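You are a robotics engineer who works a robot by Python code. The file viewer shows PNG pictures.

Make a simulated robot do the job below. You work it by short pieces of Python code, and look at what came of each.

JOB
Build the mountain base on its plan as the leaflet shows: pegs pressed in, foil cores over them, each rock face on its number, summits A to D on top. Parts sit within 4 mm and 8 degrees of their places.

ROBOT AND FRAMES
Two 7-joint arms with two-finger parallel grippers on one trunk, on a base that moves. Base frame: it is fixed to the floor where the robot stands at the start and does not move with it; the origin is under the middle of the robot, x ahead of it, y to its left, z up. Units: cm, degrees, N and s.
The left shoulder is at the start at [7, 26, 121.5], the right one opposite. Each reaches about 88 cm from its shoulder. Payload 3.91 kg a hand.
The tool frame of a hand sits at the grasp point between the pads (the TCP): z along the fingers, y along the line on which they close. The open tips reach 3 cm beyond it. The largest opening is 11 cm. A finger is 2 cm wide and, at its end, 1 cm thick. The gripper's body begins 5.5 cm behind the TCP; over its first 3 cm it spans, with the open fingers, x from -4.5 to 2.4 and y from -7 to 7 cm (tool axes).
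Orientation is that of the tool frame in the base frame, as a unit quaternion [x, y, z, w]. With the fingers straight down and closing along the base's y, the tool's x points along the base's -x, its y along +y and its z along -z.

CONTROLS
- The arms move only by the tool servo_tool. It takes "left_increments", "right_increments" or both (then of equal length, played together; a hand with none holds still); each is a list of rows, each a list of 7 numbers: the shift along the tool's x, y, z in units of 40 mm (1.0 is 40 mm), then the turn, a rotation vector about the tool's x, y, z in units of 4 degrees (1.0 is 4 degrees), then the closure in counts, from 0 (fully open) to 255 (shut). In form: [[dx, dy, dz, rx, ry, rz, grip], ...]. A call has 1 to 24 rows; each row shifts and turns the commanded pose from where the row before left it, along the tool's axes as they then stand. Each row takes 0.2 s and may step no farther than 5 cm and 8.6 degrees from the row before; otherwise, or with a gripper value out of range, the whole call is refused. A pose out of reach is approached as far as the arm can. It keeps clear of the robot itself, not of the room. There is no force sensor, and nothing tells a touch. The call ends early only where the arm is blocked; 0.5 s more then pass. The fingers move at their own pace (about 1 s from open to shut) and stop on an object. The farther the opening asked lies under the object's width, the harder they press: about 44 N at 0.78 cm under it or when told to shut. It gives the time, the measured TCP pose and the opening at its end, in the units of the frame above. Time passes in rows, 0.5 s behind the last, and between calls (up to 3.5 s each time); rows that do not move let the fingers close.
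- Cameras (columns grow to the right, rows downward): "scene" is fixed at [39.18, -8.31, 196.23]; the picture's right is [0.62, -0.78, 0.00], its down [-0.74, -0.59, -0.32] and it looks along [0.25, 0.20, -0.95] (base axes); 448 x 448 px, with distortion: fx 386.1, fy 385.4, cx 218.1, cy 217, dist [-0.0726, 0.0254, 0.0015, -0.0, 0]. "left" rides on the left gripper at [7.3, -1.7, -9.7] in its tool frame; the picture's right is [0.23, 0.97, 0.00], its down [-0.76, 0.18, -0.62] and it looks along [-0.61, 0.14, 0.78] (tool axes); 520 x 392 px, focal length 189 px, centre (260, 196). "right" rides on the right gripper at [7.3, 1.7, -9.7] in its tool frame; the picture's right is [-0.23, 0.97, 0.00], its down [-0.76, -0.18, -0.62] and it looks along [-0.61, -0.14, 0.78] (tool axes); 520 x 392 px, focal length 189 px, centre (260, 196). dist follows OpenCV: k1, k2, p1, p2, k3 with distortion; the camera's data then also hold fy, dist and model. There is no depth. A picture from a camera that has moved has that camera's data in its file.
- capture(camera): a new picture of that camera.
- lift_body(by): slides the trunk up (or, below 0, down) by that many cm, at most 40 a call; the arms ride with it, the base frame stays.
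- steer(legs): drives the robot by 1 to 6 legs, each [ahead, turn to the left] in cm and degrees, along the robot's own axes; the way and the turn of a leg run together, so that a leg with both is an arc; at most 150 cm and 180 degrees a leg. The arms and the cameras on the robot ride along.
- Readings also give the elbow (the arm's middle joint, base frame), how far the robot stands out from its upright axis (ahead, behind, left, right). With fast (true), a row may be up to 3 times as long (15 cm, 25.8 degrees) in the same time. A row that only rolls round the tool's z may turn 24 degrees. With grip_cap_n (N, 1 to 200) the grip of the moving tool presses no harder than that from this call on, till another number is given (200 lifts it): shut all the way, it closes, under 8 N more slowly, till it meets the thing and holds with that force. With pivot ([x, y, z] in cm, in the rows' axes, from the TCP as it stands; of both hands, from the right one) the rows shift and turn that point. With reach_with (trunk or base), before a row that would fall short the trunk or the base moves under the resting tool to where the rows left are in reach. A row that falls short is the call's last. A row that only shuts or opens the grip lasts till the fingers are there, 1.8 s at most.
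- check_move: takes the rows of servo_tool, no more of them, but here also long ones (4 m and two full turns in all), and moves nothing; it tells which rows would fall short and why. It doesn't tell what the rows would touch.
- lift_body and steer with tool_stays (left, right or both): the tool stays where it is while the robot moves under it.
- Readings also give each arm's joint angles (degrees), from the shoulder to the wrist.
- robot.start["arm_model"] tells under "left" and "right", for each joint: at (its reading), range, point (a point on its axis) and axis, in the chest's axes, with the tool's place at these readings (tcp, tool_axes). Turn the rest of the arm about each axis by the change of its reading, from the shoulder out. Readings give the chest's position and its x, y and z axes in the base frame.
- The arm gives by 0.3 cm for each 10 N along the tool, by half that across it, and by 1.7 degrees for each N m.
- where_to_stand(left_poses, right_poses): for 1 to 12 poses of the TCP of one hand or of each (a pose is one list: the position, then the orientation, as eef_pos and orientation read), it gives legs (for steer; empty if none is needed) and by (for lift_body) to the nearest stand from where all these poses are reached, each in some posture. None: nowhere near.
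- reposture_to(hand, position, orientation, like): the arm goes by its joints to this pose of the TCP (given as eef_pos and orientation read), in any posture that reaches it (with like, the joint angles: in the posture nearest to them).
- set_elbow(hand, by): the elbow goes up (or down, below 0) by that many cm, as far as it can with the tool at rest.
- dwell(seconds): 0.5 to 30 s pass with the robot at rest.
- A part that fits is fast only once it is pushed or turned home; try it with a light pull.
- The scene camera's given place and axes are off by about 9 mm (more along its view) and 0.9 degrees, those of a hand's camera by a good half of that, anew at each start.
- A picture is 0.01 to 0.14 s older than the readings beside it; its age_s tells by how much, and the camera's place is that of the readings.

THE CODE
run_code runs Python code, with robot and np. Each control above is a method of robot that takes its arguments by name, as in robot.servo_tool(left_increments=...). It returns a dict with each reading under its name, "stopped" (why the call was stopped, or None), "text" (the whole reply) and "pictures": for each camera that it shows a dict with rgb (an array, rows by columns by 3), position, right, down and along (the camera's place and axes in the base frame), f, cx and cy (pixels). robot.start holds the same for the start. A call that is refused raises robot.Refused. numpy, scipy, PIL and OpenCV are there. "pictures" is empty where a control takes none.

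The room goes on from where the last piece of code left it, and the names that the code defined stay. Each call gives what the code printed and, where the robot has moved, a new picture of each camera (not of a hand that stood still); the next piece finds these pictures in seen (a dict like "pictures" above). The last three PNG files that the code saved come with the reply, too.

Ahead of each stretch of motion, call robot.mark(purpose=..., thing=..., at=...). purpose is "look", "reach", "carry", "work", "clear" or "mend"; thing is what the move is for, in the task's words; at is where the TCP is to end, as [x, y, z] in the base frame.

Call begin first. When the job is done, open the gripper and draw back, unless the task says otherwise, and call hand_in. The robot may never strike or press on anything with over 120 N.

Request:
begin()

```text
The code runs in /workdir/runs/start0.
t: 0.0
left_eef_pos: [43.98, 40.58, 116.67]
left_orientation: [0.0, 1.0, 0.0, -0.001]
left_gripper_width: 11.01
left_joint angles: [-19.6, 144.1, 18.5, 114.1, -55.0, 39.7, 146.0]
left_elbow: [20.06, 47.36, 150.08]
right_eef_pos: [31.68, 1.61, 117.09]
right_orientation: [0.001, 1.0, 0.001, 0.0]
right_gripper_width: 11.01
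right_joint angles: [126.0, -0.7, -79.5, 118.4, -79.0, 35.8, -143.9]
right_elbow: [37.13, -22.56, 144.3]
trunk travel left (down, up): [-72.5, 21.5]
robot x, y, heading: [0.19, -0.15, 0.2]
stands out: [49.4, 28.4, 55.5, 32.3]
chest position: [-0.01, 0.03, 121.48]
chest axes: [[1.0, 0.0, -0.0001], [0.0, 1.0, -0.0002], [0.0001, 0.0002, 1.0]]
at 0 s; pictures: scene, right, left
```

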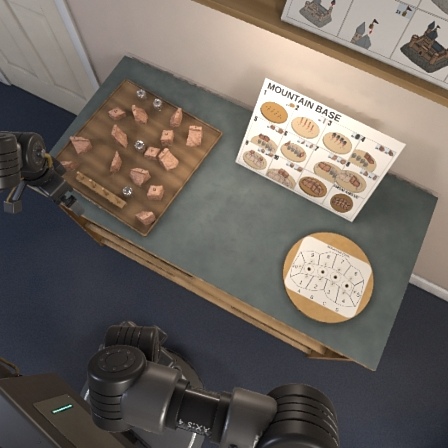

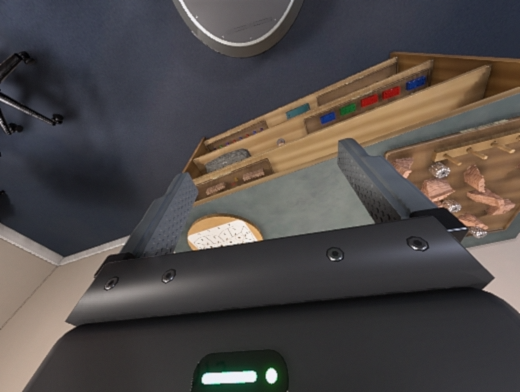

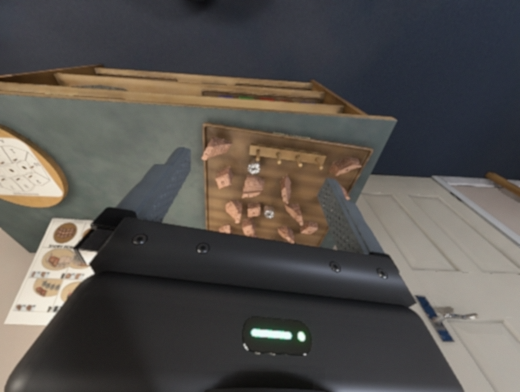

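```python
from PIL import Image
import cv2, json
print(robot.start.keys())
P=robot.start['pictures']
for k,v in P.items():
    print(k,{a:(b if a!='rgb' else b.shape) for a,b in v.items()})
print(json.dumps(robot.start['arm_model'],default=str)[:3000])
s=P['scene']['rgb']
def crop(img,x0,y0,x1,y1,sc,name):
    im=cv2.resize(img[y0:y1,x0:x1],None,fx=sc,fy=sc,interpolation=cv2.INTER_CUBIC)
    Image.fromarray(im).save(name)
crop(s,225,70,415,230,6,'leaf.png')
crop(s,50,70,230,245,6,'tray.png')
crop(s,275,222,385,332,9,'plan.png')
```

```text
dict_keys(['stopped', 'text', 't', 'left_eef_pos', 'left_orientation', 'left_gripper_width', 'left_joint angles', 'left_elbow', 'right_eef_pos', 'right_orientation', 'right_gripper_width', 'right_joint angles', 'right_elbow', 'trunk travel left (down, up)', 'robot x, y, heading', 'stands out', 'chest position', 'chest axes', 'pictures', 'arm_model'])
scene {'position': array([ 39.18,  -8.31, 196.23]), 'right': array([ 0.6224, -0.7827,  0.    ]), 'down': array([-0.7408, -0.589 , -0.3229]), 'along': array([ 0.2528,  0.201 , -0.9464]), 'f': 386.1, 'cx': 218.1, 'cy': 217.0, 'fy': 385.4, 'dist': array([-0.0726,  0.0254,  0.0015, -0.    ,  0.    ]), 'model': 'radial', 'age_s': 0.099, 'rgb': (448, 448, 3)}
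right {'position': array([ 24.21,   3.44, 126.78]), 'right': array([0.2286, 0.9735, 0.001 ]), 'down': array([ 0.7612, -0.1793,  0.6232]), 'along': array([ 0.6068, -0.1416, -0.7821]), 'f': 188.9, 'cx': 260.0, 'cy': 196.0, 'age_s': 0.107, 'rgb': (392, 520, 3)}
left {'position': array([ 36.72,  38.9 , 126.37]), 'right': array([-0.2268,  0.974 , -0.    ]), 'down': array([0.7612, 0.1773, 0.6238]), 'along': array([ 0.6076,  0.1415, -0.7815]), 'f': 188.9, 'cx': 260.0, 'cy': 196.0, 'age_s': 0.105, 'rgb': (392, 520, 3)}
{"left": {"at": [-19.57, 144.12, 18.53, 114.09, -54.99, 39.71, 146.04], "range": [[-66.0, 170.0], [-23.0, 147.0], [-147.0, 147.0], [2.0, 144.0], [-84.0, 84.0], [-115.0, 115.0], [-172.0, 172.0]], "point": [[6.98, 18.76, 0.01], [6.98, 25.99, 0.01], [10.06, 32.65, 8.68], [20.21, 47.37, 28.47], [39.87, 37.69, 20.21], [43.98, 40.46, 14.24], [43.98, 40.46, 8.74]], "axis": [[0.0, -1.0, -0.0002], [0.9423, 0.0001, -0.3349], [-0.2713, -0.586, -0.7635], [0.1134, 0.7683, -0.63], [-0.6378, -0.4298, -0.6391], [-0.5589, 0.8293, 0.0], [-0.0002, -0.0002, 1.0]], "slides": [false, false, false, false, false, false, false], "tcp": [43.98, 40.47, -4.76], "tool_axes": [[-1.0, -0.0003, -0.0002], [-0.0003, 1.0, 0.0002], [0.0002, 0.0002, -1.0]]}, "right": {"at": [126.03, -0.68, -79.47, 118.37, -78.96, 35.75, -143.89], "range": [[-66.0, 170.0], [-23.0, 147.0], [-147.0, 147.0], [2.0, 144.0], [-84.0, 84.0], [-115.0, 115.0], [-172.0, 172.0]], "point": [[6.98, -18.8, 0.0], [6.98, -26.04, 0.0], [16.16, -25.9, 6.68], [37.22, -22.55, 22.7], [27.95, -1.12, 20.91], [31.61, 1.55, 14.62], [31.61, 1.55, 9.12]], "axis": [[0.0, -1.0, -0.0002], [0.5884, 0.0001, -0.8086], [0.8085, 0.0117, 0.5883], [-0.5767, -0.1829, 0.7962], [0.6559, 0.4774, 0.5847], [-0.5885, 0.8085, 0.0], [0.0004, 0.0003, -1.0]], "slides":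 [false, false, false, false, false, false, false], "tcp": [31.62, 1.55, -4.38], "tool_axes": [[-1.0, 0.001, -0.0004], [0.001, 1.0, 0.0003], [0.0004, 0.0003, -1.0]]}}
at 0 s; pictures: leaf.png, tray.png, plan.png
```

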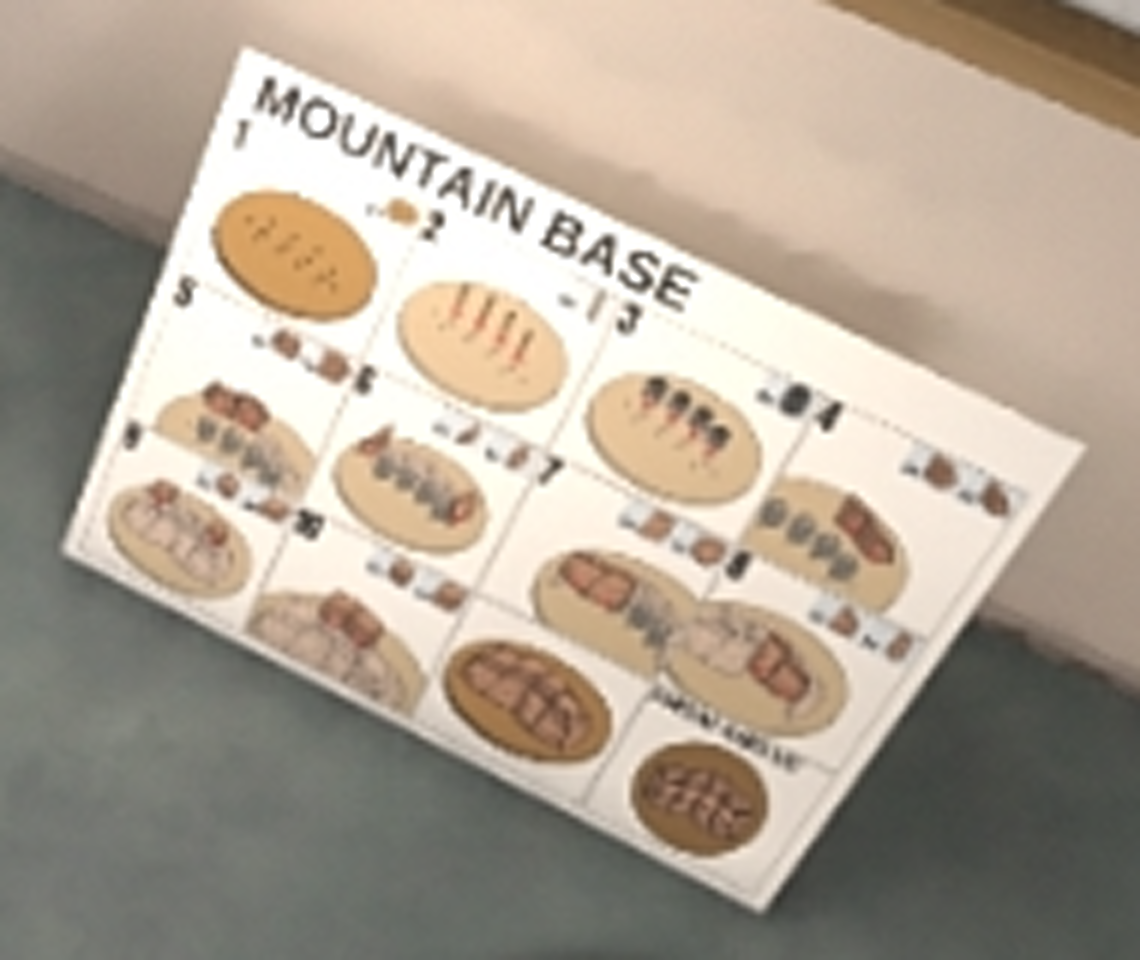

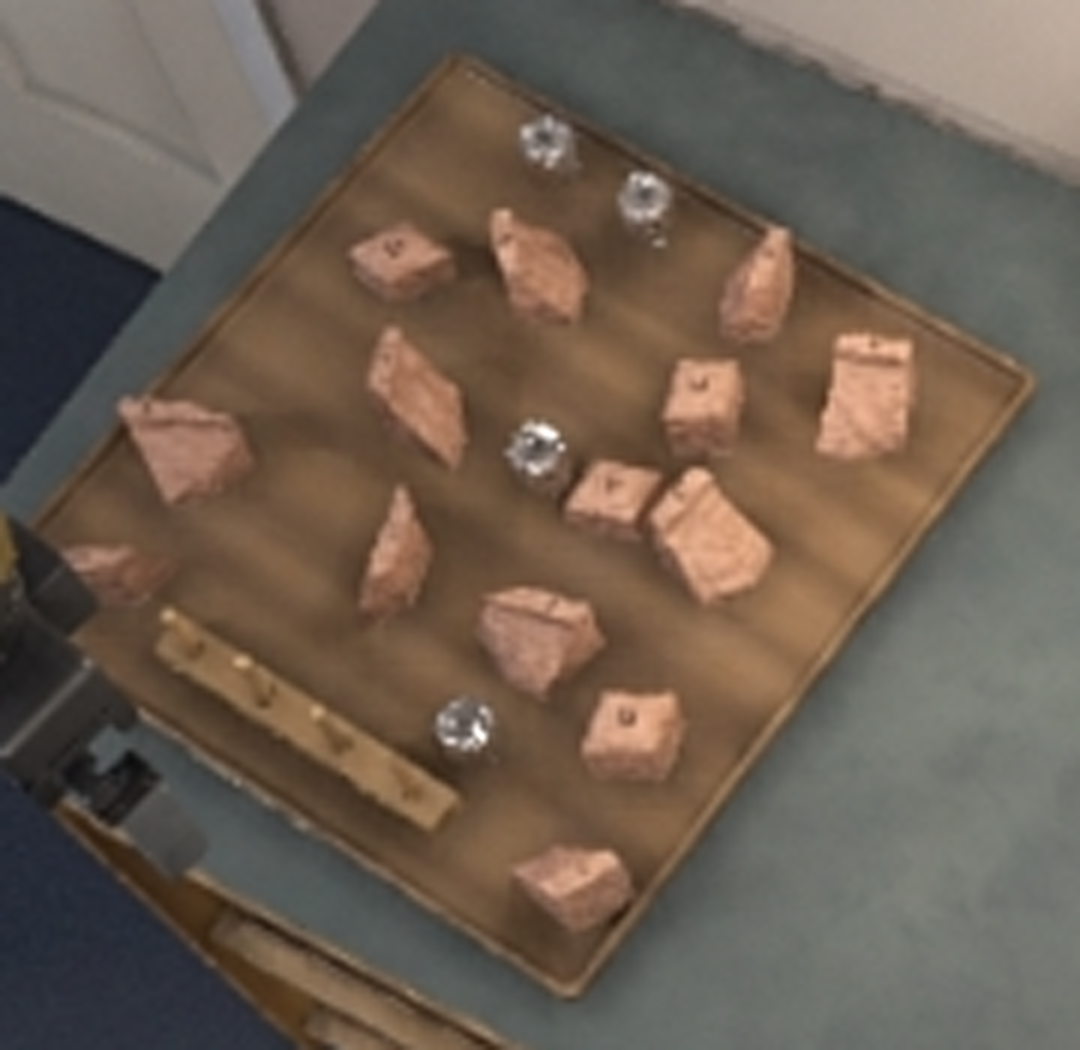

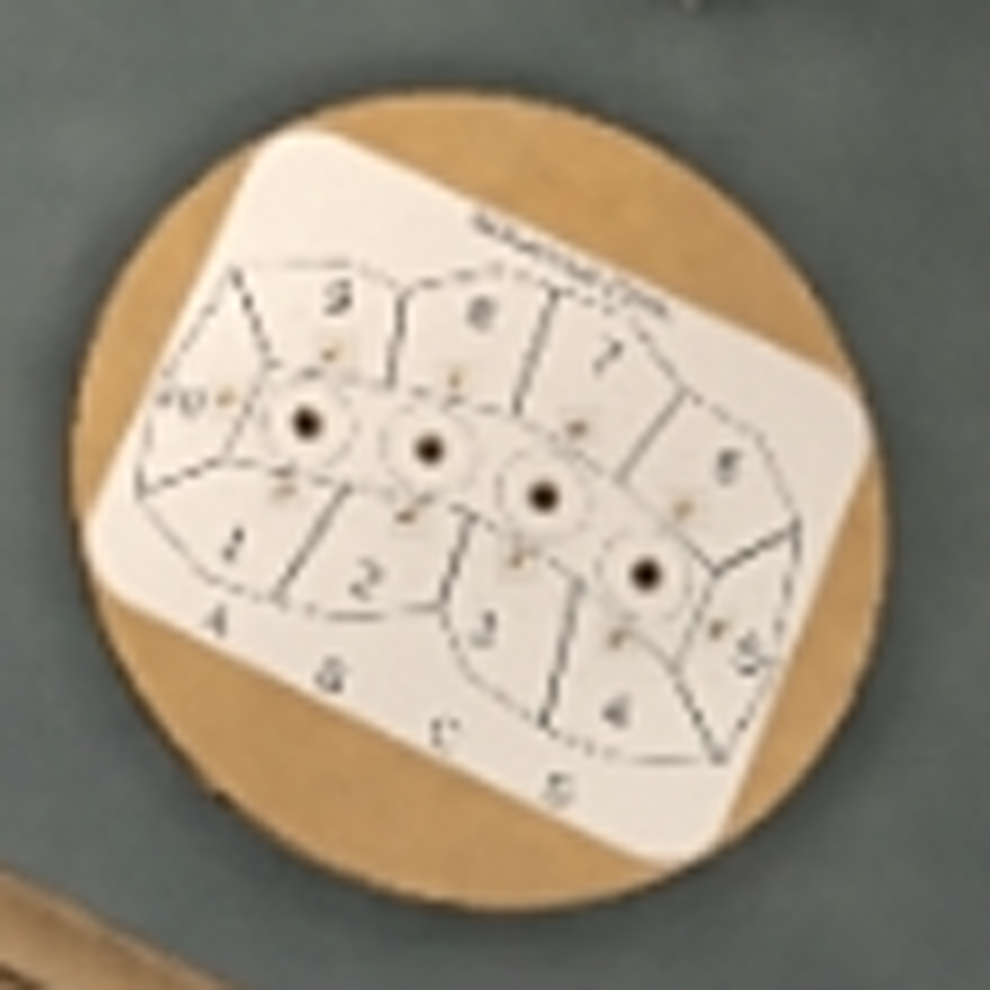

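```python
import os
from scipy.spatial.transform import Rotation as Rot
def camR(c): return np.array([c['right'],c['down'],c['along']],float)
def proj(c,X):
    X=np.atleast_2d(np.array(X,float)); Y=(X-c['position'])@camR(c).T
    x=Y[:,0]/Y[:,2]; y=Y[:,1]/Y[:,2]
    if 'dist' in c:
        k1,k2,p1,p2,k3=c['dist']; r2=x*x+y*y; q=1+k1*r2+k2*r2**2+k3*r2**3
        x,y=x*q+2*p1*x*y+p2*(r2+2*x*x), y*q+p1*(r2+2*y*y)+2*p2*x*y
    return np.stack([c['f']*x+c['cx'],c.get('fy',c['f'])*y+c['cy']],1)
def ray(c,uv):
    uv=np.atleast_2d(np.array(uv,float))
    K=np.array([[c['f'],0,c['cx']],[0,c.get('fy',c['f']),c['cy']],[0,0,1]])
    n=cv2.undistortPoints(uv.reshape(-1,1,2),K,np.array(c.get('dist',np.zeros(5)),float)).reshape(-1,2)
    d=np.c_[n,np.ones(len(n))]@camR(c)
    return d/np.linalg.norm(d,axis=1,keepdims=True)
def onz(c,uv,z):
    d=ray(c,uv); t=(z-c['position'][2])/d[:,2]
    return c['position']+d*t[:,None]
def tri(obs):
    A=np.zeros((3,3));b=np.zeros(3)
    for c,uv in obs:
        d=ray(c,uv)[0];M=np.eye(3)-np.outer(d,d);A+=M;b+=M@c['position']
    X=np.linalg.solve(A,b)
    return X,[np.round(proj(c,X)[0]-np.array(uv),1) for c,uv in obs]
def crop(img,x0,y0,x1,y1,sc,name,grid=10):
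    im=cv2.resize(np.ascontiguousarray(img[y0:y1,x0:x1]),None,fx=sc,fy=sc,interpolation=cv2.INTER_CUBIC)
    if grid:
        for x in range((x0//grid+1)*grid,x1,grid):
            X=int((x-x0+.5)*sc); cv2.line(im,(X,0),(X,8),(0,255,255),1); cv2.putText(im,str(x),(X-12,20),0,0.38,(0,255,255),1)
        for y in range((y0//grid+1)*grid,y1,grid):
            Y=int((y-y0+.5)*sc); cv2.line(im,(0,Y),(8,Y),(0,255,255),1); cv2.putText(im,str(y),(10,Y+4),0,0.38,(0,255,255),1)
    Image.fromarray(im).save(name)
crop(P['left']['rgb'],190,110,400,260,6,'l.png')
crop(P['right']['rgb'],370,100,520,250,7,'r.png')
crop(P['scene']['rgb'],0,0,448,448,2.5,'s.png',20)
```

```text
at 0 s; pictures: l.png, r.png, s.png
```

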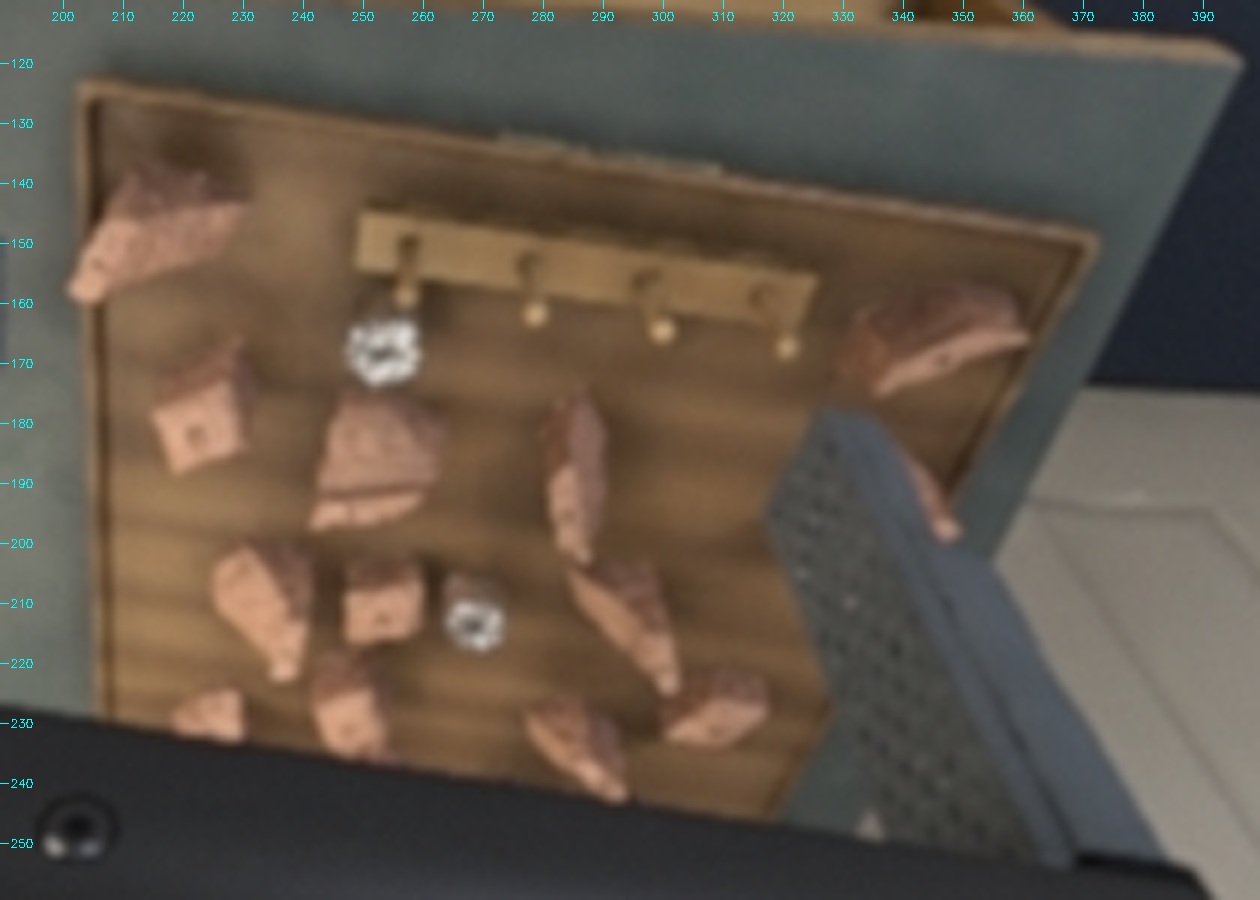

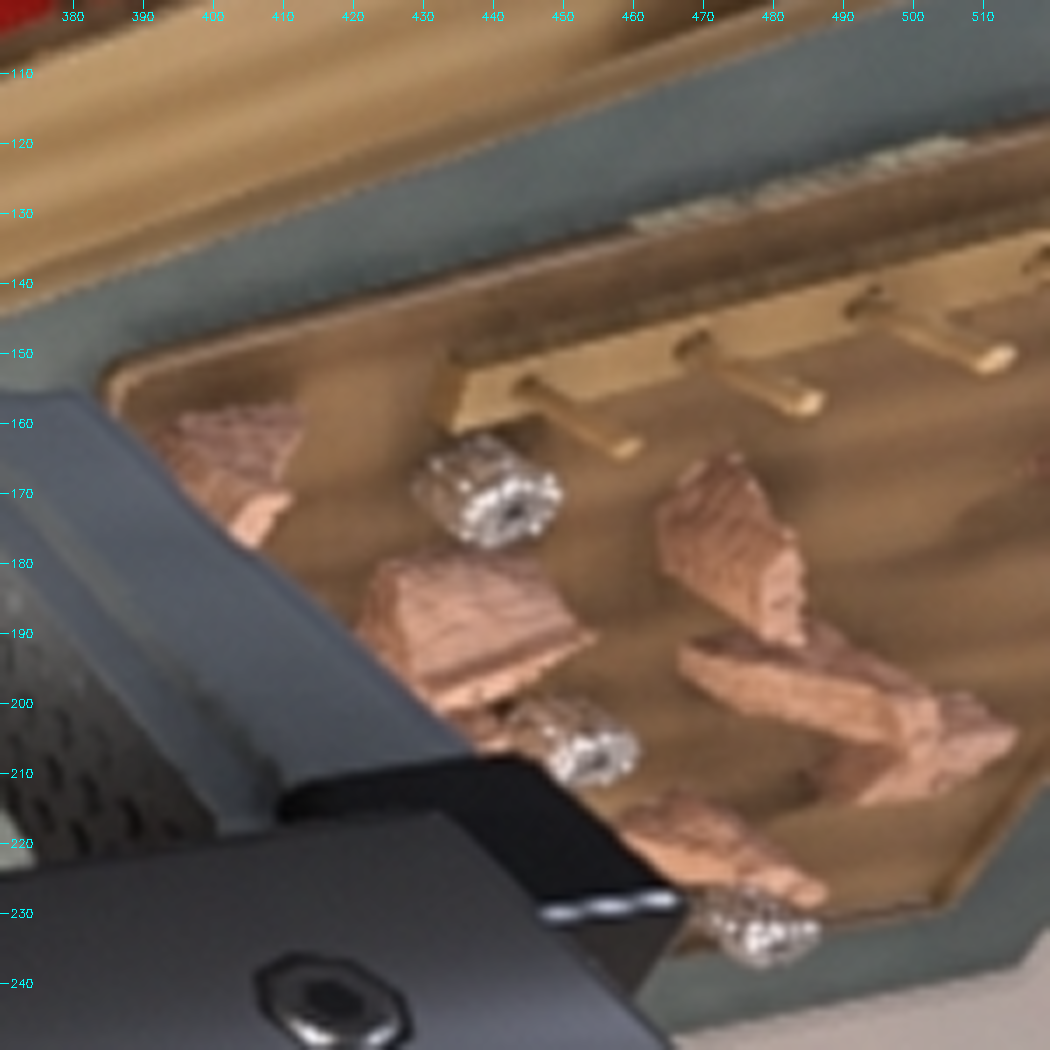

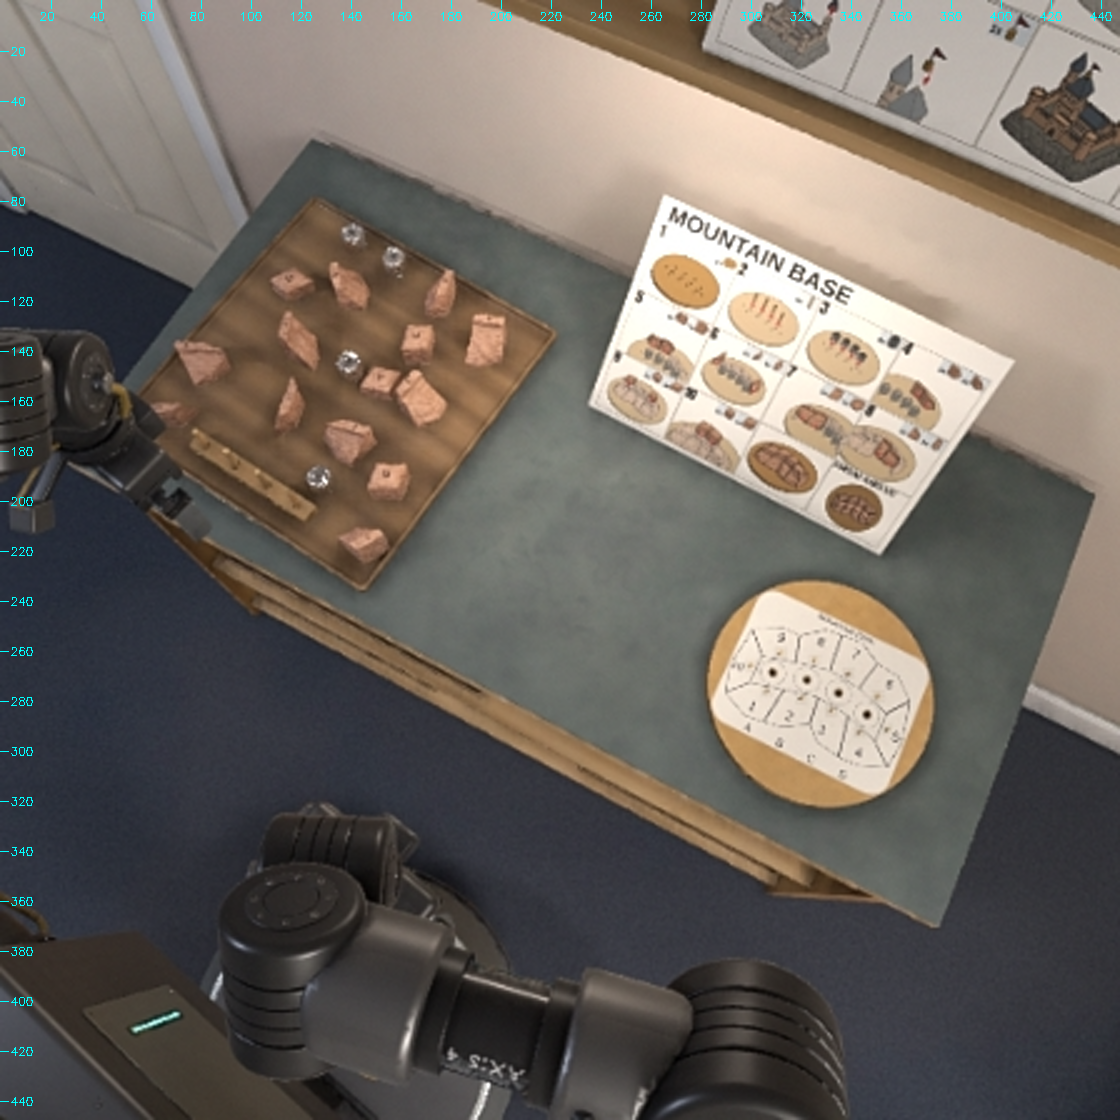

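```python
S,L,R=P['scene'],P['left'],P['right']
def sp(x,y,x0=50,y0=70,sc=6): return (x0+x/sc-.5,y0+y/sc-.5)
pts={
'traycorner':[(S,sp(570,995)),(L,(203,124)),(R,(385,153))],
'core1':[(S,sp(465,725)),(L,(253.3,168.3)),(R,(442.7,172.5))],
'core2':[(S,sp(537,447)),(L,(268.5,213.6)),(R,(454.5,208))],
'peg3':[(S,sp(318,711)),(L,(278.7,161.7)),(R,(484.7,156.6))],
'peg2':[(S,sp(242,662)),(L,(299.8,164.5)),(R,(511.5,150.3))],
'peg1':[(S,sp(168,614)),(L,(320.6,167.3))],
'peg4':[(L,(257.2,158.8)),(R,(458.7,163.2))],
}
for k,o in pts.items():
    X,e=tri(o);print(k,X.round(1),e)
crop(L['rgb'],0,100,130,340,5,'l.png');crop(R['rgb'],170,195,290,265,9,'r.png')
```

```text
traycorner [51.8 29.4 83.6] [array([ 2.4, -2.5]), array([-0.9, -5.6]), array([2.2, 0.2])]
core1 [58.5 42.2 87. ] [array([ 1.7, -1.7]), array([-0.6, -3.8]), array([2.7, 0.5])]
core2 [72.3 49.8 87.1] [array([ 1.8, -0. ]), array([ 0.3, -1.7]), array([2.9, 0.7])]
peg3 [53.9 47.1 89.8] [array([ 2.2, -1.4]), array([ 0.5, -4.6]), array([3.4, 1.1])]
peg2 [53.4 51.8 90. ] [array([ 2.6, -1.1]), array([ 1.1, -4.4]), array([4.1, 1.2])]
peg1 [51.6 54.1 95.1] [array([-0.2, -0.3]), array([-0.3, -0.3])]
peg4 [55.6 42.9 88.5] [array([ 0.9, -1.8]), array([-0.6,  2. ])]
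at 0 s; pictures: l.png, r.png
```

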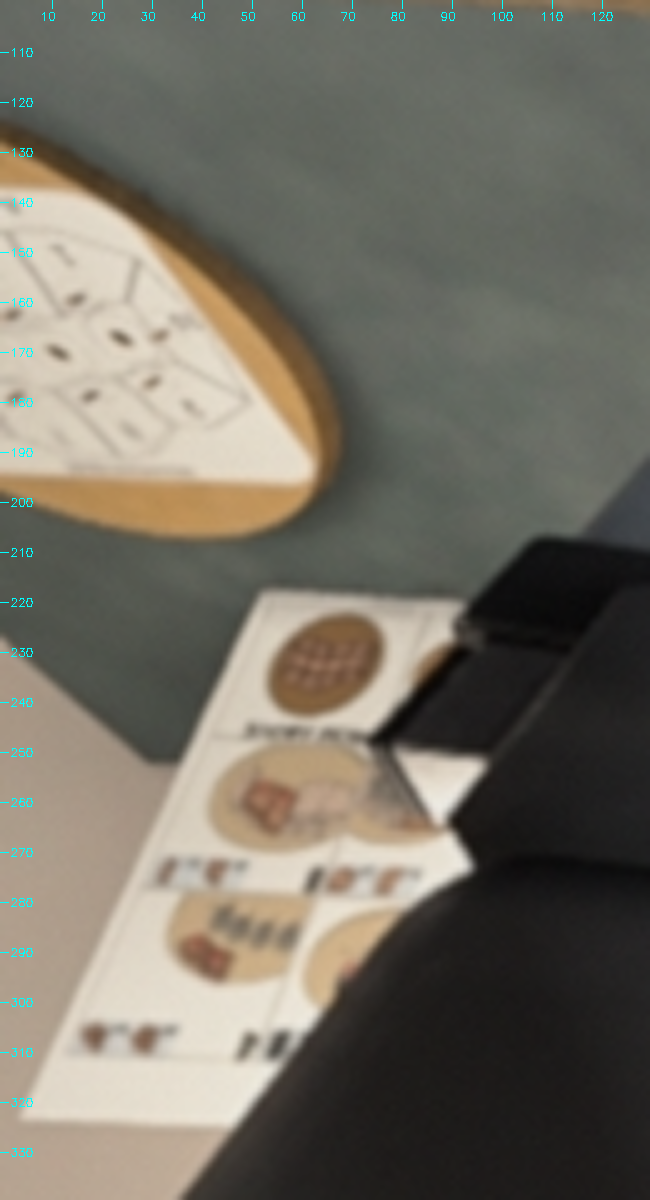

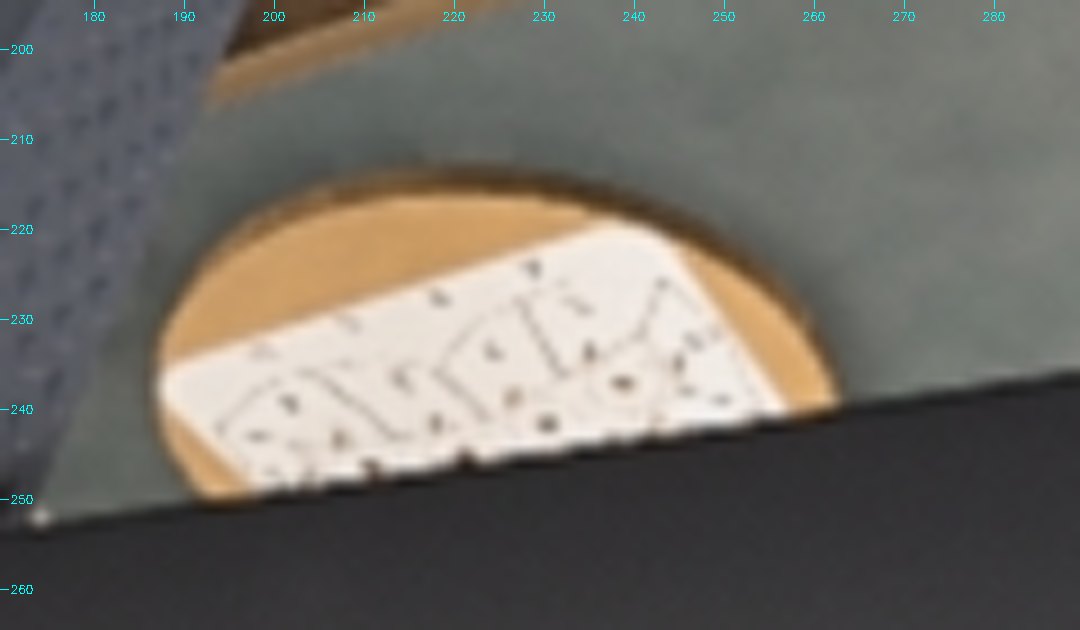

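```python
def pp(x,y): return sp(x,y,275,222,9)
pts2={
'holeA':[(S,pp(306,424)),(L,(23.8,167)),(R,(238.8,237))],
'holeB':[(S,pp(429,450)),(L,(11.2,170)),(R,(230.3,241.6))],
}
for k,o in pts2.items():
    X,e=tri(o);print(k,X.round(1),e)
z=83
for n,uv in dict(TL=(125,56),TR=(437,197),BR=(375,370),A=pp(306,424),B=pp(429,450),C=pp(543,497),D=pp(646,574),lfL=(235,161),lfR=(352,221)).items():
    print(n,onz(S,uv,z).round(1))
def topview(c,z,x0,x1,y0,y1,ppc,name=None,step=10):
    # image up = +x, image left = +y
    xs=np.arange(x1,x0,-1/ppc); ys=np.arange(y1,y0,-1/ppc)
    Y,X=np.meshgrid(ys,xs)
    W=np.stack([X.ravel(),Y.ravel(),np.full(X.size,z)],1)
    uv=proj(c,W).astype(np.float32)
    bad=((W-c['position'])@np.array(c['along']))<=0.5
    uv[bad]=-10
    im=cv2.remap(c['rgb'],uv[:,0].reshape(X.shape),uv[:,1].reshape(X.shape),cv2.INTER_CUBIC)
    if step:
        for x in np.arange(np.ceil(x0/step)*step,x1,step):
            r=int(round((x1-x)*ppc)); cv2.line(im,(0,r),(10,r),(0,255,255),1); cv2.putText(im,'%g'%x,(12,r+4),0,0.4,(0,255,255),1)
        for y in np.arange(np.ceil(y0/step)*step,y1,step):
            r=int(round((y1-y)*ppc)); cv2.line(im,(r,0),(r,10),(0,255,255),1); cv2.putText(im,'%g'%y,(r-10,22),0,0.4,(0,255,255),1)
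    if name: Image.fromarray(im).save(name)
    return im
topview(S,83,20,130,-60,90,8,'top.png');
```

```text
holeA [ 73.9 -15.4  83.5] [array([ 1.3, -1.7]), array([-3.2, -2.3]), array([ 1.2, -0.6])]
holeB [ 75.7 -19.2  83.5] [array([ 1.3, -1.6]), array([-3.3, -2.3]), array([ 1.3, -0.5])]
TL [[97.3 81.8 83. ]]
TR [[118.8 -35.3  83. ]]
BR [[ 61.4 -46.4  83. ]]
A [[ 73.5 -15.4  83. ]]
B [[ 75.3 -19.1  83. ]]
C [[ 76.3 -23.   83. ]]
D [[ 76.3 -27.1  83. ]]
lfL [[88.  23.5 83. ]]
lfR [[ 94.4 -17.7  83. ]]
at 0 s; pictures: top.png
```

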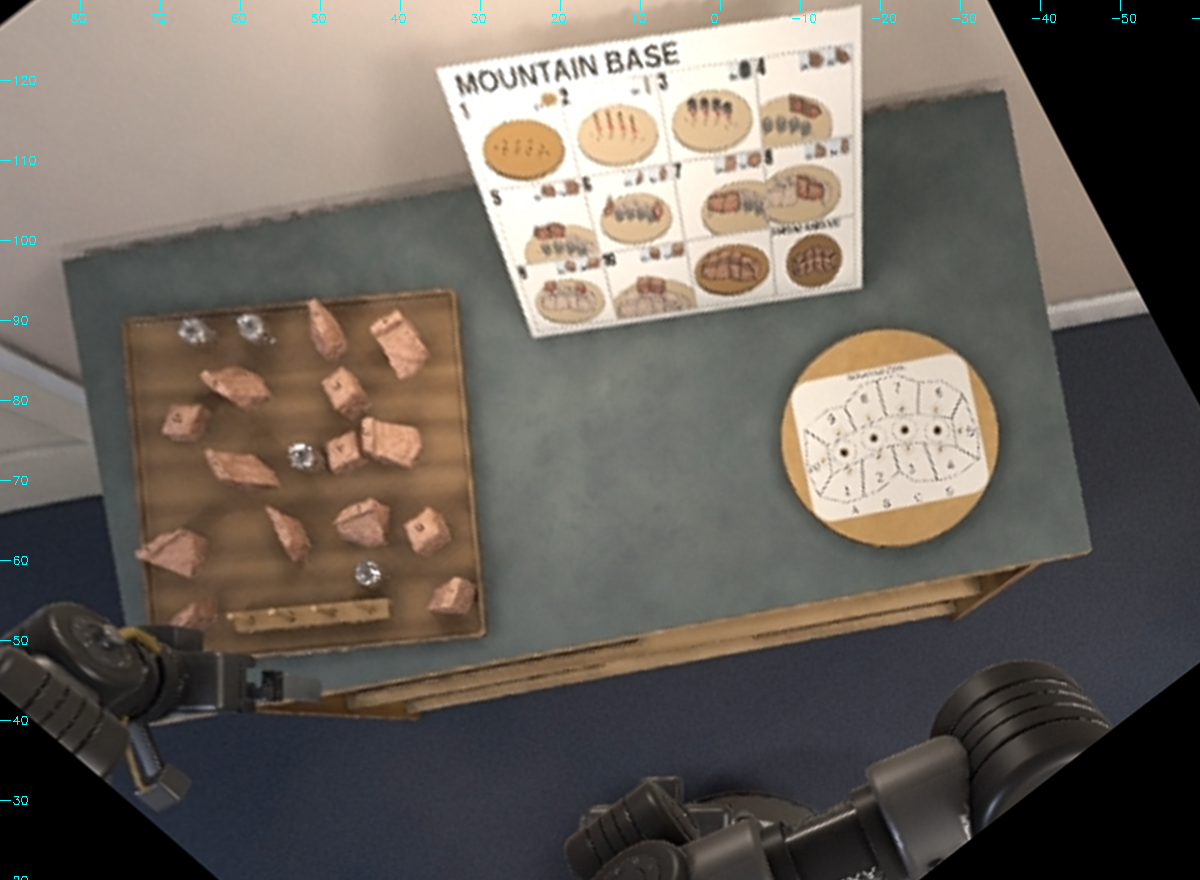

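```python
from scipy.optimize import least_squares
AM=robot.start['arm_model']
def fk(arm,q,full=False):
    m=AM[arm];Rm=np.eye(3);t=np.zeros(3);pts=[];axs=[]
    for i in range(7):
        a=np.array(m['axis'][i]);a=a/np.linalg.norm(a);p=np.array(m['point'][i])
        pts.append(Rm@p+t);axs.append(Rm@a)
        th=np.radians(q[i]-m['at'][i]);K=np.array([[0,-a[2],a[1]],[a[2],0,-a[0]],[-a[1],a[0],0]])
        Ri=np.eye(3)+np.sin(th)*K+(1-np.cos(th))*K@K
        t=Rm@(p-Ri@p)+t;Rm=Rm@Ri
    tcp=Rm@np.array(m['tcp'])+t;Rt=Rm@np.array(m['tool_axes']).T
    return (tcp,Rt,np.array(pts),np.array(axs)) if full else (tcp,Rt)
for a in('left','right'):
    print(a,[x.round(2) for x in fk(a,[0,0,0,2,0,0,0],True)])
for n,uv,z in [('panelR',(308,357),0),('panelL',(101,245),0),('BR',(375,370),81.5),('edge',(200,276),81.5),('edge2',(86,222),81.5)]:
    print(n,onz(S,uv,z).round(1))
for uv in [(174,0),(190,34),(225,54),(262,55),(290,33),(303,0)]:
    print([onz(R,uv,z)[0].round(1) for z in(5,25)])
```

```text
left [array([  8.74,  26.01, -87.89]), array([[-1.  , -0.  ,  0.03],
       [-0.  ,  1.  ,  0.  ],
       [-0.03,  0.  , -1.  ]]), array([[ 6.980e+00,  1.876e+01,  1.000e-02],
       [ 6.980e+00,  2.599e+01,  1.000e-02],
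       [ 6.980e+00,  2.599e+01, -1.135e+01],
       [ 1.008e+01,  2.600e+01, -3.784e+01],
       [ 7.800e+00,  2.600e+01, -6.115e+01],
       [ 8.070e+00,  2.600e+01, -6.890e+01],
       [ 8.270e+00,  2.600e+01, -7.440e+01]]), array([[ 0.  , -1.  , -0.  ],
       [ 1.  ,  0.  ,  0.  ],
       [-0.  , -0.  ,  1.  ],
       [ 0.  , -1.  , -0.  ],
       [ 1.  ,  0.  ,  0.04],
       [ 0.  , -1.  , -0.  ],
       [-0.03, -0.  ,  1.  ]])]
right [array([  8.74, -26.03, -87.89]), array([[-1.  , -0.  ,  0.04],
       [-0.  ,  1.  ,  0.  ],
       [-0.04,  0.  , -1.  ]]), array([[  6.98, -18.8 ,   0.  ],
       [  6.98, -26.04,  -0.  ],
       [  6.98, -26.03, -11.36],
       [ 10.08, -26.02, -37.85],
       [  7.79, -26.02, -61.15],
       [  8.07, -26.03, -68.9 ],
       [  8.26, -26.02, -74.4 ]]), array([[ 0.  , -1.  , -0.  ],
       [-1.  , -0.  , -0.  ],
       [ 0.  ,  0.  , -1.  ],
       [-0.  , -1.  , -0.  ],
       [-1.  ,  0.  , -0.04],
       [-0.  , -1.  , -0.  ],
       [ 0.04,  0.  , -1.  ]])]
panelR [[ 62.6 -45.1   0. ]]
panelL [[40.9 72.   0. ]]
BR [[ 61.7 -46.9  81.5]]
edge [[51.9  8.7 81.5]]
edge2 [[42.6 47.6 81.5]]
[array([ -0.3, -30.5,   5. ]), array([  3.8, -25. ,  25. ])]
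[array([ 12.1, -28.8,   5. ]), array([ 14.1, -23.5,  25. ])]
[array([ 23.5, -14.8,   5. ]), array([ 23.6, -11.8,  25. ])]
[array([28.2,  3.7,  5. ]), array([27.6,  3.6, 25. ])]
[array([22.9, 18.9,  5. ]), array([23.2, 16.4, 25. ])]
[array([13. , 26.1,  5. ]), array([14.9, 22.4, 25. ])]
at 0 s; pictures: none, as the robot has not moved
```

```python
def Rdown(yaw,tilt=0,roll=0):
    # yaw: heading of the direction in which the hand camera looks (tool -x); tilt>0 swings the fingers toward that heading
    return (Rot.from_euler('z',yaw,degrees=True)*Rot.from_euler('y',180-tilt,degrees=True)*Rot.from_euler('x',roll,degrees=True)).as_matrix()
RNG={a:np.array(AM[a]['range']) for a in('left','right')}
def ik(arm,p,Rt,q0,free_yaw=False,margin=3,w=0.002):
    lo,hi=RNG[arm][:,0]+margin,RNG[arm][:,1]-margin
    q0=np.clip(q0,lo+1e-3,hi-1e-3)
    def f(q):
        t,Rm=fk(arm,q)
        e=np.cross(Rm[:,2],Rt[:,2]) if free_yaw else Rot.from_matrix(Rm@Rt.T).as_rotvec()
        if free_yaw: e=Rm[:,2]-Rt[:,2]
        return np.r_[t-p,e*30,w*(q-q0)]
    r=least_squares(f,q0,bounds=(lo,hi),max_nfev=60)
    return r.x,np.linalg.norm(r.fun[:6])
def tochest(stand,X):
    bx,by,h,cz=stand;c,s=np.cos(np.radians(h)),np.sin(np.radians(h))
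    d=np.array(X,float)-[bx,by,cz]
    return np.array([c*d[0]+s*d[1],-s*d[0]+c*d[1],d[2]])
T=[(87,64,86),(87,38,86),(54,65,86),(55,33,86),(61,67,86),(80,-30,87),(70,-12,87),(72,-28,96),(70,20,100)]
def score(arm,stand,verbose=False):
    out=[]
    for X in T:
        best=None
        for q0 in ([60,40,-30,70,0,-60,0],[90,60,-70,70,-50,0,0],[60,90,-60,70,-50,0,0]):
            q0=np.array(q0,float)
            if arm=='right': q0=q0*[1,1,1,1,1,1,1]
            q,e=ik(arm,tochest(stand,X),Rdown(0),q0,True,margin=8)
            if best is None or e<best[1]: best=(q,e)
            if e<0.05: break
        out.append(best)
        if verbose: print(X,best[0].round(0),round(best[1],2),fk(arm,best[0],True)[2][3].round(0))
    return out
for arm,st in [('right',(16,22,35,115)),('right',(16,22,55,115)),('right',(14,32,45,110)),('left',(20,0,-35,110)),('left',(20,0,-20,110))]:
    print(arm,st); score(arm,st,True)
```

```text
right (16, 22, 35, 115)
(87, 64, 86) [ 77. -14.  -3.  10.  -0. -80. -12.] 7.95 [ 43. -16.  -5.]
(87, 38, 86) [  94.   15. -115.   45.  -76.   19.    0.] 0.0 [ 44. -33.   2.]
(54, 65, 86) [  92.  -15. -100.   59.  -76.    6.   36.] 4.74 [ 43. -13.   1.]
(55, 33, 86) [  97.   19. -105.  130.  -76.   -3.   -0.] 0.0 [ 44. -35.   4.]
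(61, 67, 86) [  92.  -15. -103.   46.  -74.    9.   40.] 5.97 [ 43. -13.   0.]
(80, -30, 87) [ 47. 100. -65.  69. -76.  12.   0.] 0.0 [  5. -64.   3.]
(70, -12, 87) [ 56. 104. -69. 122. -76.   0.  -0.] 0.0 [  2. -63.   4.]
(72, -28, 96) [ 46. 118. -61.  96. -76.  18.  -0.] 0.0 [ -3. -61.  12.]
(70, 20, 100) [ 127.   48. -119.  126.  -76.   20.   -0.] 0.0 [ 30. -52.  16.]
right (16, 22, 55, 115)
(87, 64, 86) [ 77.   7.   2.  11.  -0. -87.  -3.] 0.21 [ 44. -30.  -6.]
(87, 38, 86) [  99.   54. -113.   81.  -76.    8.   -0.] 0.0 [ 32. -55.   3.]
(54, 65, 86) [  95.    5. -106.   75.  -76.    9.    0.] 0.0 [ 45. -26.   3.]
(55, 33, 86) [ 113.   30. -139.  136.  -49.   -4.  -26.] 5.1 [ 39. -43.  11.]
(61, 67, 86) [  95.    5. -109.   60.  -76.   14.    0.] 0.0 [ 45. -26.   2.]
(80, -30, 87) [  78.  123. -100.   60.  -76.   15.   -0.] 0.0 [-11. -59.   3.]
(70, -12, 87) [ 72. 136. -96. 121. -68.   2.  -0.] 0.0 [-17. -55.   7.]
(72, -28, 96) [ 64. 139. -89.  86. -76.  21. -14.] 0.7 [-17. -53.  12.]
(70, 20, 100) [ -7. 139. -15. 136. -39.  21. -17.] 2.06 [ 13. -51.  28.]
right (14, 32, 45, 110)
(87, 64, 86) [  70.    2.   -1.   35.    5. -105.   -0.] 0.0 [ 44. -27. -10.]
(87, 38, 86) [ 109.   49. -121.   79.  -76.   15.   -0.] 0.0 [ 33. -53.   7.]
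(54, 65, 86) [ 102.    6. -105.   92.  -76.   12.    0.] 0.0 [ 44. -27.   7.]
(55, 33, 86) [ 123.   38. -139.  136.  -53.    8.  -29.] 7.59 [ 34. -48.  15.]
(61, 67, 86) [ 102.    7. -108.   77.  -76.   16.    0.] 0.0 [ 44. -28.   7.]
(80, -30, 87) [ -27.   74.  134.   22.  -65. -107.   -0.] 0.01 [  1. -63.  -6.]
(70, -12, 87) [ 66. 126. -81. 105. -76.  11.  -0.] 0.0 [-11. -58.   9.]
(72, -28, 96) [ 43. 124. -79.  61. -76.  35.   0.] 0.0 [ -5. -59.  14.]
(70, 20, 100) [  3. 131.  -4. 133. -60.  28.   0.] 0.0 [  9. -55.  25.]
left (20, 0, -35, 110)
(87, 64, 86) [ 26.  80.  65.  10. -56. -92.   0.] 0.01 [10. 64. -3.]
(87, 38, 86) [ -5. 102. -10.  88. -76.  13.  -0.] 0.01 [11. 63.  7.]
(54, 65, 86) [  49.  139. -108.   97.  -40.   25.   -0.] 0.0 [-14.  53.  17.]
(55, 33, 86) [ -7. 135. -79. 136.  -1.   7. -89.] 8.71 [10. 55. 24.]
(61, 67, 86) [ 71. 130. -92.  78. -76.  15.   0.] 0.0 [-14.  57.   7.]
(80, -30, 87) [ 101.   -5. -122.   42.  -76.   32.    0.] 0.0 [44. 20.  6.]
(70, -12, 87) [ 106.   28. -107.  114.  -76.    9.   -0.] 0.0 [41. 41.  9.]
(72, -28, 96) [ 115.    2. -114.   73.  -76.   30.    0.] 0.0 [42. 25. 15.]
(70, 20, 100) [  2. 139.  -9. 136. -48.  30. -34.] 1.26 [ 9. 51. 28.]
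left (20, 0, -20, 110)
(87, 64, 86) [ 71.  63.  19.  10. -49. -92.   0.] 0.0 [23. 60. -3.]
(87, 38, 86) [ 115.   61. -129.   77.  -76.   16.    0.] 0.0 [27. 58.  7.]
(54, 65, 86) [ 66. 123. -82.  99. -76.  10.  -0.] 0.0 [-9. 59.  8.]
(55, 33, 86) [-26. 139. -33. 136. -15.   7. -87.] 7.8 [21. 52. 24.]
(61, 67, 86) [ 56. 113. -74.  85. -76.  14.  -0.] 0.0 [-2. 62.  7.]
(80, -30, 87) [ 103.  -15. -121.   47.  -64.   31.    9.] 5.89 [42. 14.  7.]
(70, -12, 87) [ 104.    8. -105.   95.  -76.   13.   -0.] 0.0 [44. 28.  8.]
(72, -28, 96) [ 113.  -15. -110.   57.  -76.   32.   -1.] 2.84 [40. 13. 13.]
(70, 20, 100) [ 143.   51. -128.  128.  -76.   28.   -0.] 0.0 [24. 54. 19.]
at 0 s; pictures: none, as the robot has not moved
```

```python
def pose(p,Rm): return list(map(float,p))+list(map(float,Rot.from_matrix(Rm).as_quat()))
T2=[(87,63.5,86),(87,39,86),(53,64,86),(55,32,86),(60,66,86),(53.5,42.5,88),(80,-29,87),(76,-32,87),(70,-12,87),(72,-28,96),(70,20,100)]
for arm in('left','right'):
    r=robot.where_to_stand(**{arm+'_poses':[pose(x,Rdown(0)) for x in T2]})
    print(arm,r['text'])
# analytic-ish reach map by sampling J1..J4 and solving J5 for a level J6 axis
def reachcloud(arm,N=3000000,mg=6,seed=0):
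    rng=np.random.default_rng(seed);lo,hi=RNG[arm][:,0]+mg,RNG[arm][:,1]-mg
    q=rng.uniform(lo[:4],hi[:4],(N,4))
    _,_,p0,a0=fk(arm,[0]*7,True)
    Rm=Rot.identity(N);t=np.zeros((N,3))
    for i in range(4):
        Ri=Rot.from_rotvec(np.radians(q[:,i])[:,None]*a0[i]);t=Rm.apply(p0[i]-Ri.apply(p0[i]))+t;Rm=Rm*Ri
        if i==2: el=Rm.apply(p0[3])+t
    a6=Rm.apply(a0[5]);b=Rm.apply(np.cross(a0[4],a0[5]))
    q5=np.arctan(-a6[:,2]/b[:,2])
    Ri=Rot.from_rotvec(q5[:,None]*a0[4]);t=Rm.apply(p0[4]-Ri.apply(p0[4]))+t;Rm=Rm*Ri
    W=Rm.apply(p0[5])+t
    d=Rm.apply(-a0[6] if a0[6][2]>0 else a0[6]);ax=Rm.apply(a0[5])
    q6=np.degrees(np.arctan2((np.cross(d,[0,0,-1.])*ax).sum(1),-d[:,2]))
    ok=(abs(np.degrees(q5))<84-mg)&(abs(q6)<115-mg)
    return np.c_[q,np.degrees(q5),q6][ok],W[ok]-[0,0,19],el[ok]
Q,Wc,El=reachcloud('right')
import matplotlib; matplotlib.use('Agg'); import matplotlib.pyplot as plt
fig,ax=plt.subplots(2,3,figsize=(15,10))
for a,dz in zip(ax.ravel(),[-15,-22,-29,-36,-43,-50]):
    m=(abs(Wc[:,2]-dz)<1.5)&(El[:,2]>Wc[:,2]+12)&(Q[:,4]<10)
    a.scatter(-Wc[m,1],Wc[m,0],c=Q[m,4],s=2);a.set_title(str(dz));a.set_aspect('equal');a.grid();a.set_xlim(-40,100);a.set_ylim(-50,80)
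plt.tight_layout();plt.savefig('reach.png',dpi=75)
```

```text
left legs: None
by: None
right legs: None
by: None
Traceback (most recent call last):
  File "code7", line 25, in <module>
    import matplotlib; matplotlib.use('Agg'); import matplotlib.pyplot as plt
    ^^^^^^^^^^^^^^^^^
ModuleNotFoundError: No module named 'matplotlib'
at 0 s; pictures: scene
```

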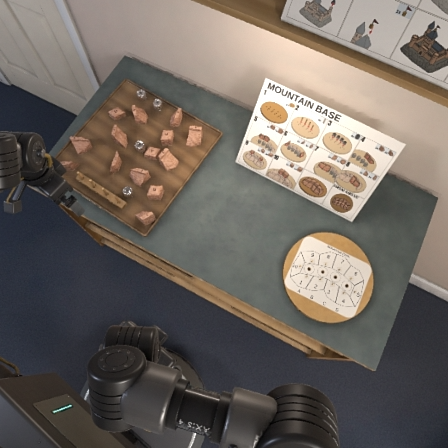

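```python
def drawreach(Q,Wc,El,dzs,name,sel=None):
    ims=[]
    for dz in dzs:
        im=np.full((400,420,3),255,np.uint8)
        m=(abs(Wc[:,2]-dz)<1.5)&(El[:,2]>Wc[:,2]+12)
        if sel is not None: m&=sel
        idx=np.where(m)[0]; idx=idx[np.argsort(-abs(Q[idx,4]))]
        u=((-Wc[idx,1]+40)*3).astype(int);v=((80-Wc[idx,0])*3).astype(int)
        col=cv2.applyColorMap(((Q[idx,4]+84)/168*255).astype(np.uint8)[:,None],cv2.COLORMAP_JET)[:,0,::-1]
        for a,b,c in zip(u,v,col): cv2.circle(im,(int(a),int(b)),2,tuple(map(int,c)),-1)
        for g in range(-40,101,20): cv2.line(im,((g+40)*3,0),((g+40)*3,400),(150,150,150),1);cv2.putText(im,str(-g),((g+40)*3,395),0,.4,(0,0,0),1)
        for g in range(-40,81,20): cv2.line(im,(0,(80-g)*3),(420,(80-g)*3),(150,150,150),1);cv2.putText(im,str(g),(0,(80-g)*3),0,.4,(0,0,0),1)
        cv2.putText(im,str(dz),(360,20),0,.6,(0,0,0),2);ims.append(im)
    Image.fromarray(np.vstack([np.hstack(ims[:3]),np.hstack(ims[3:])])).save(name)
drawreach(Q,Wc,El,[-15,-22,-29,-36,-43,-50],'reach.png',Q[:,4]<10)
drawreach(Q,Wc,El,[-15,-22,-29,-36,-43,-50],'reach2.png',(Q[:,4]<10)&(El[:,1]<-22)&(Q[:,0]>20))
```

```text
at 0 s; pictures: reach.png, reach2.png
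```

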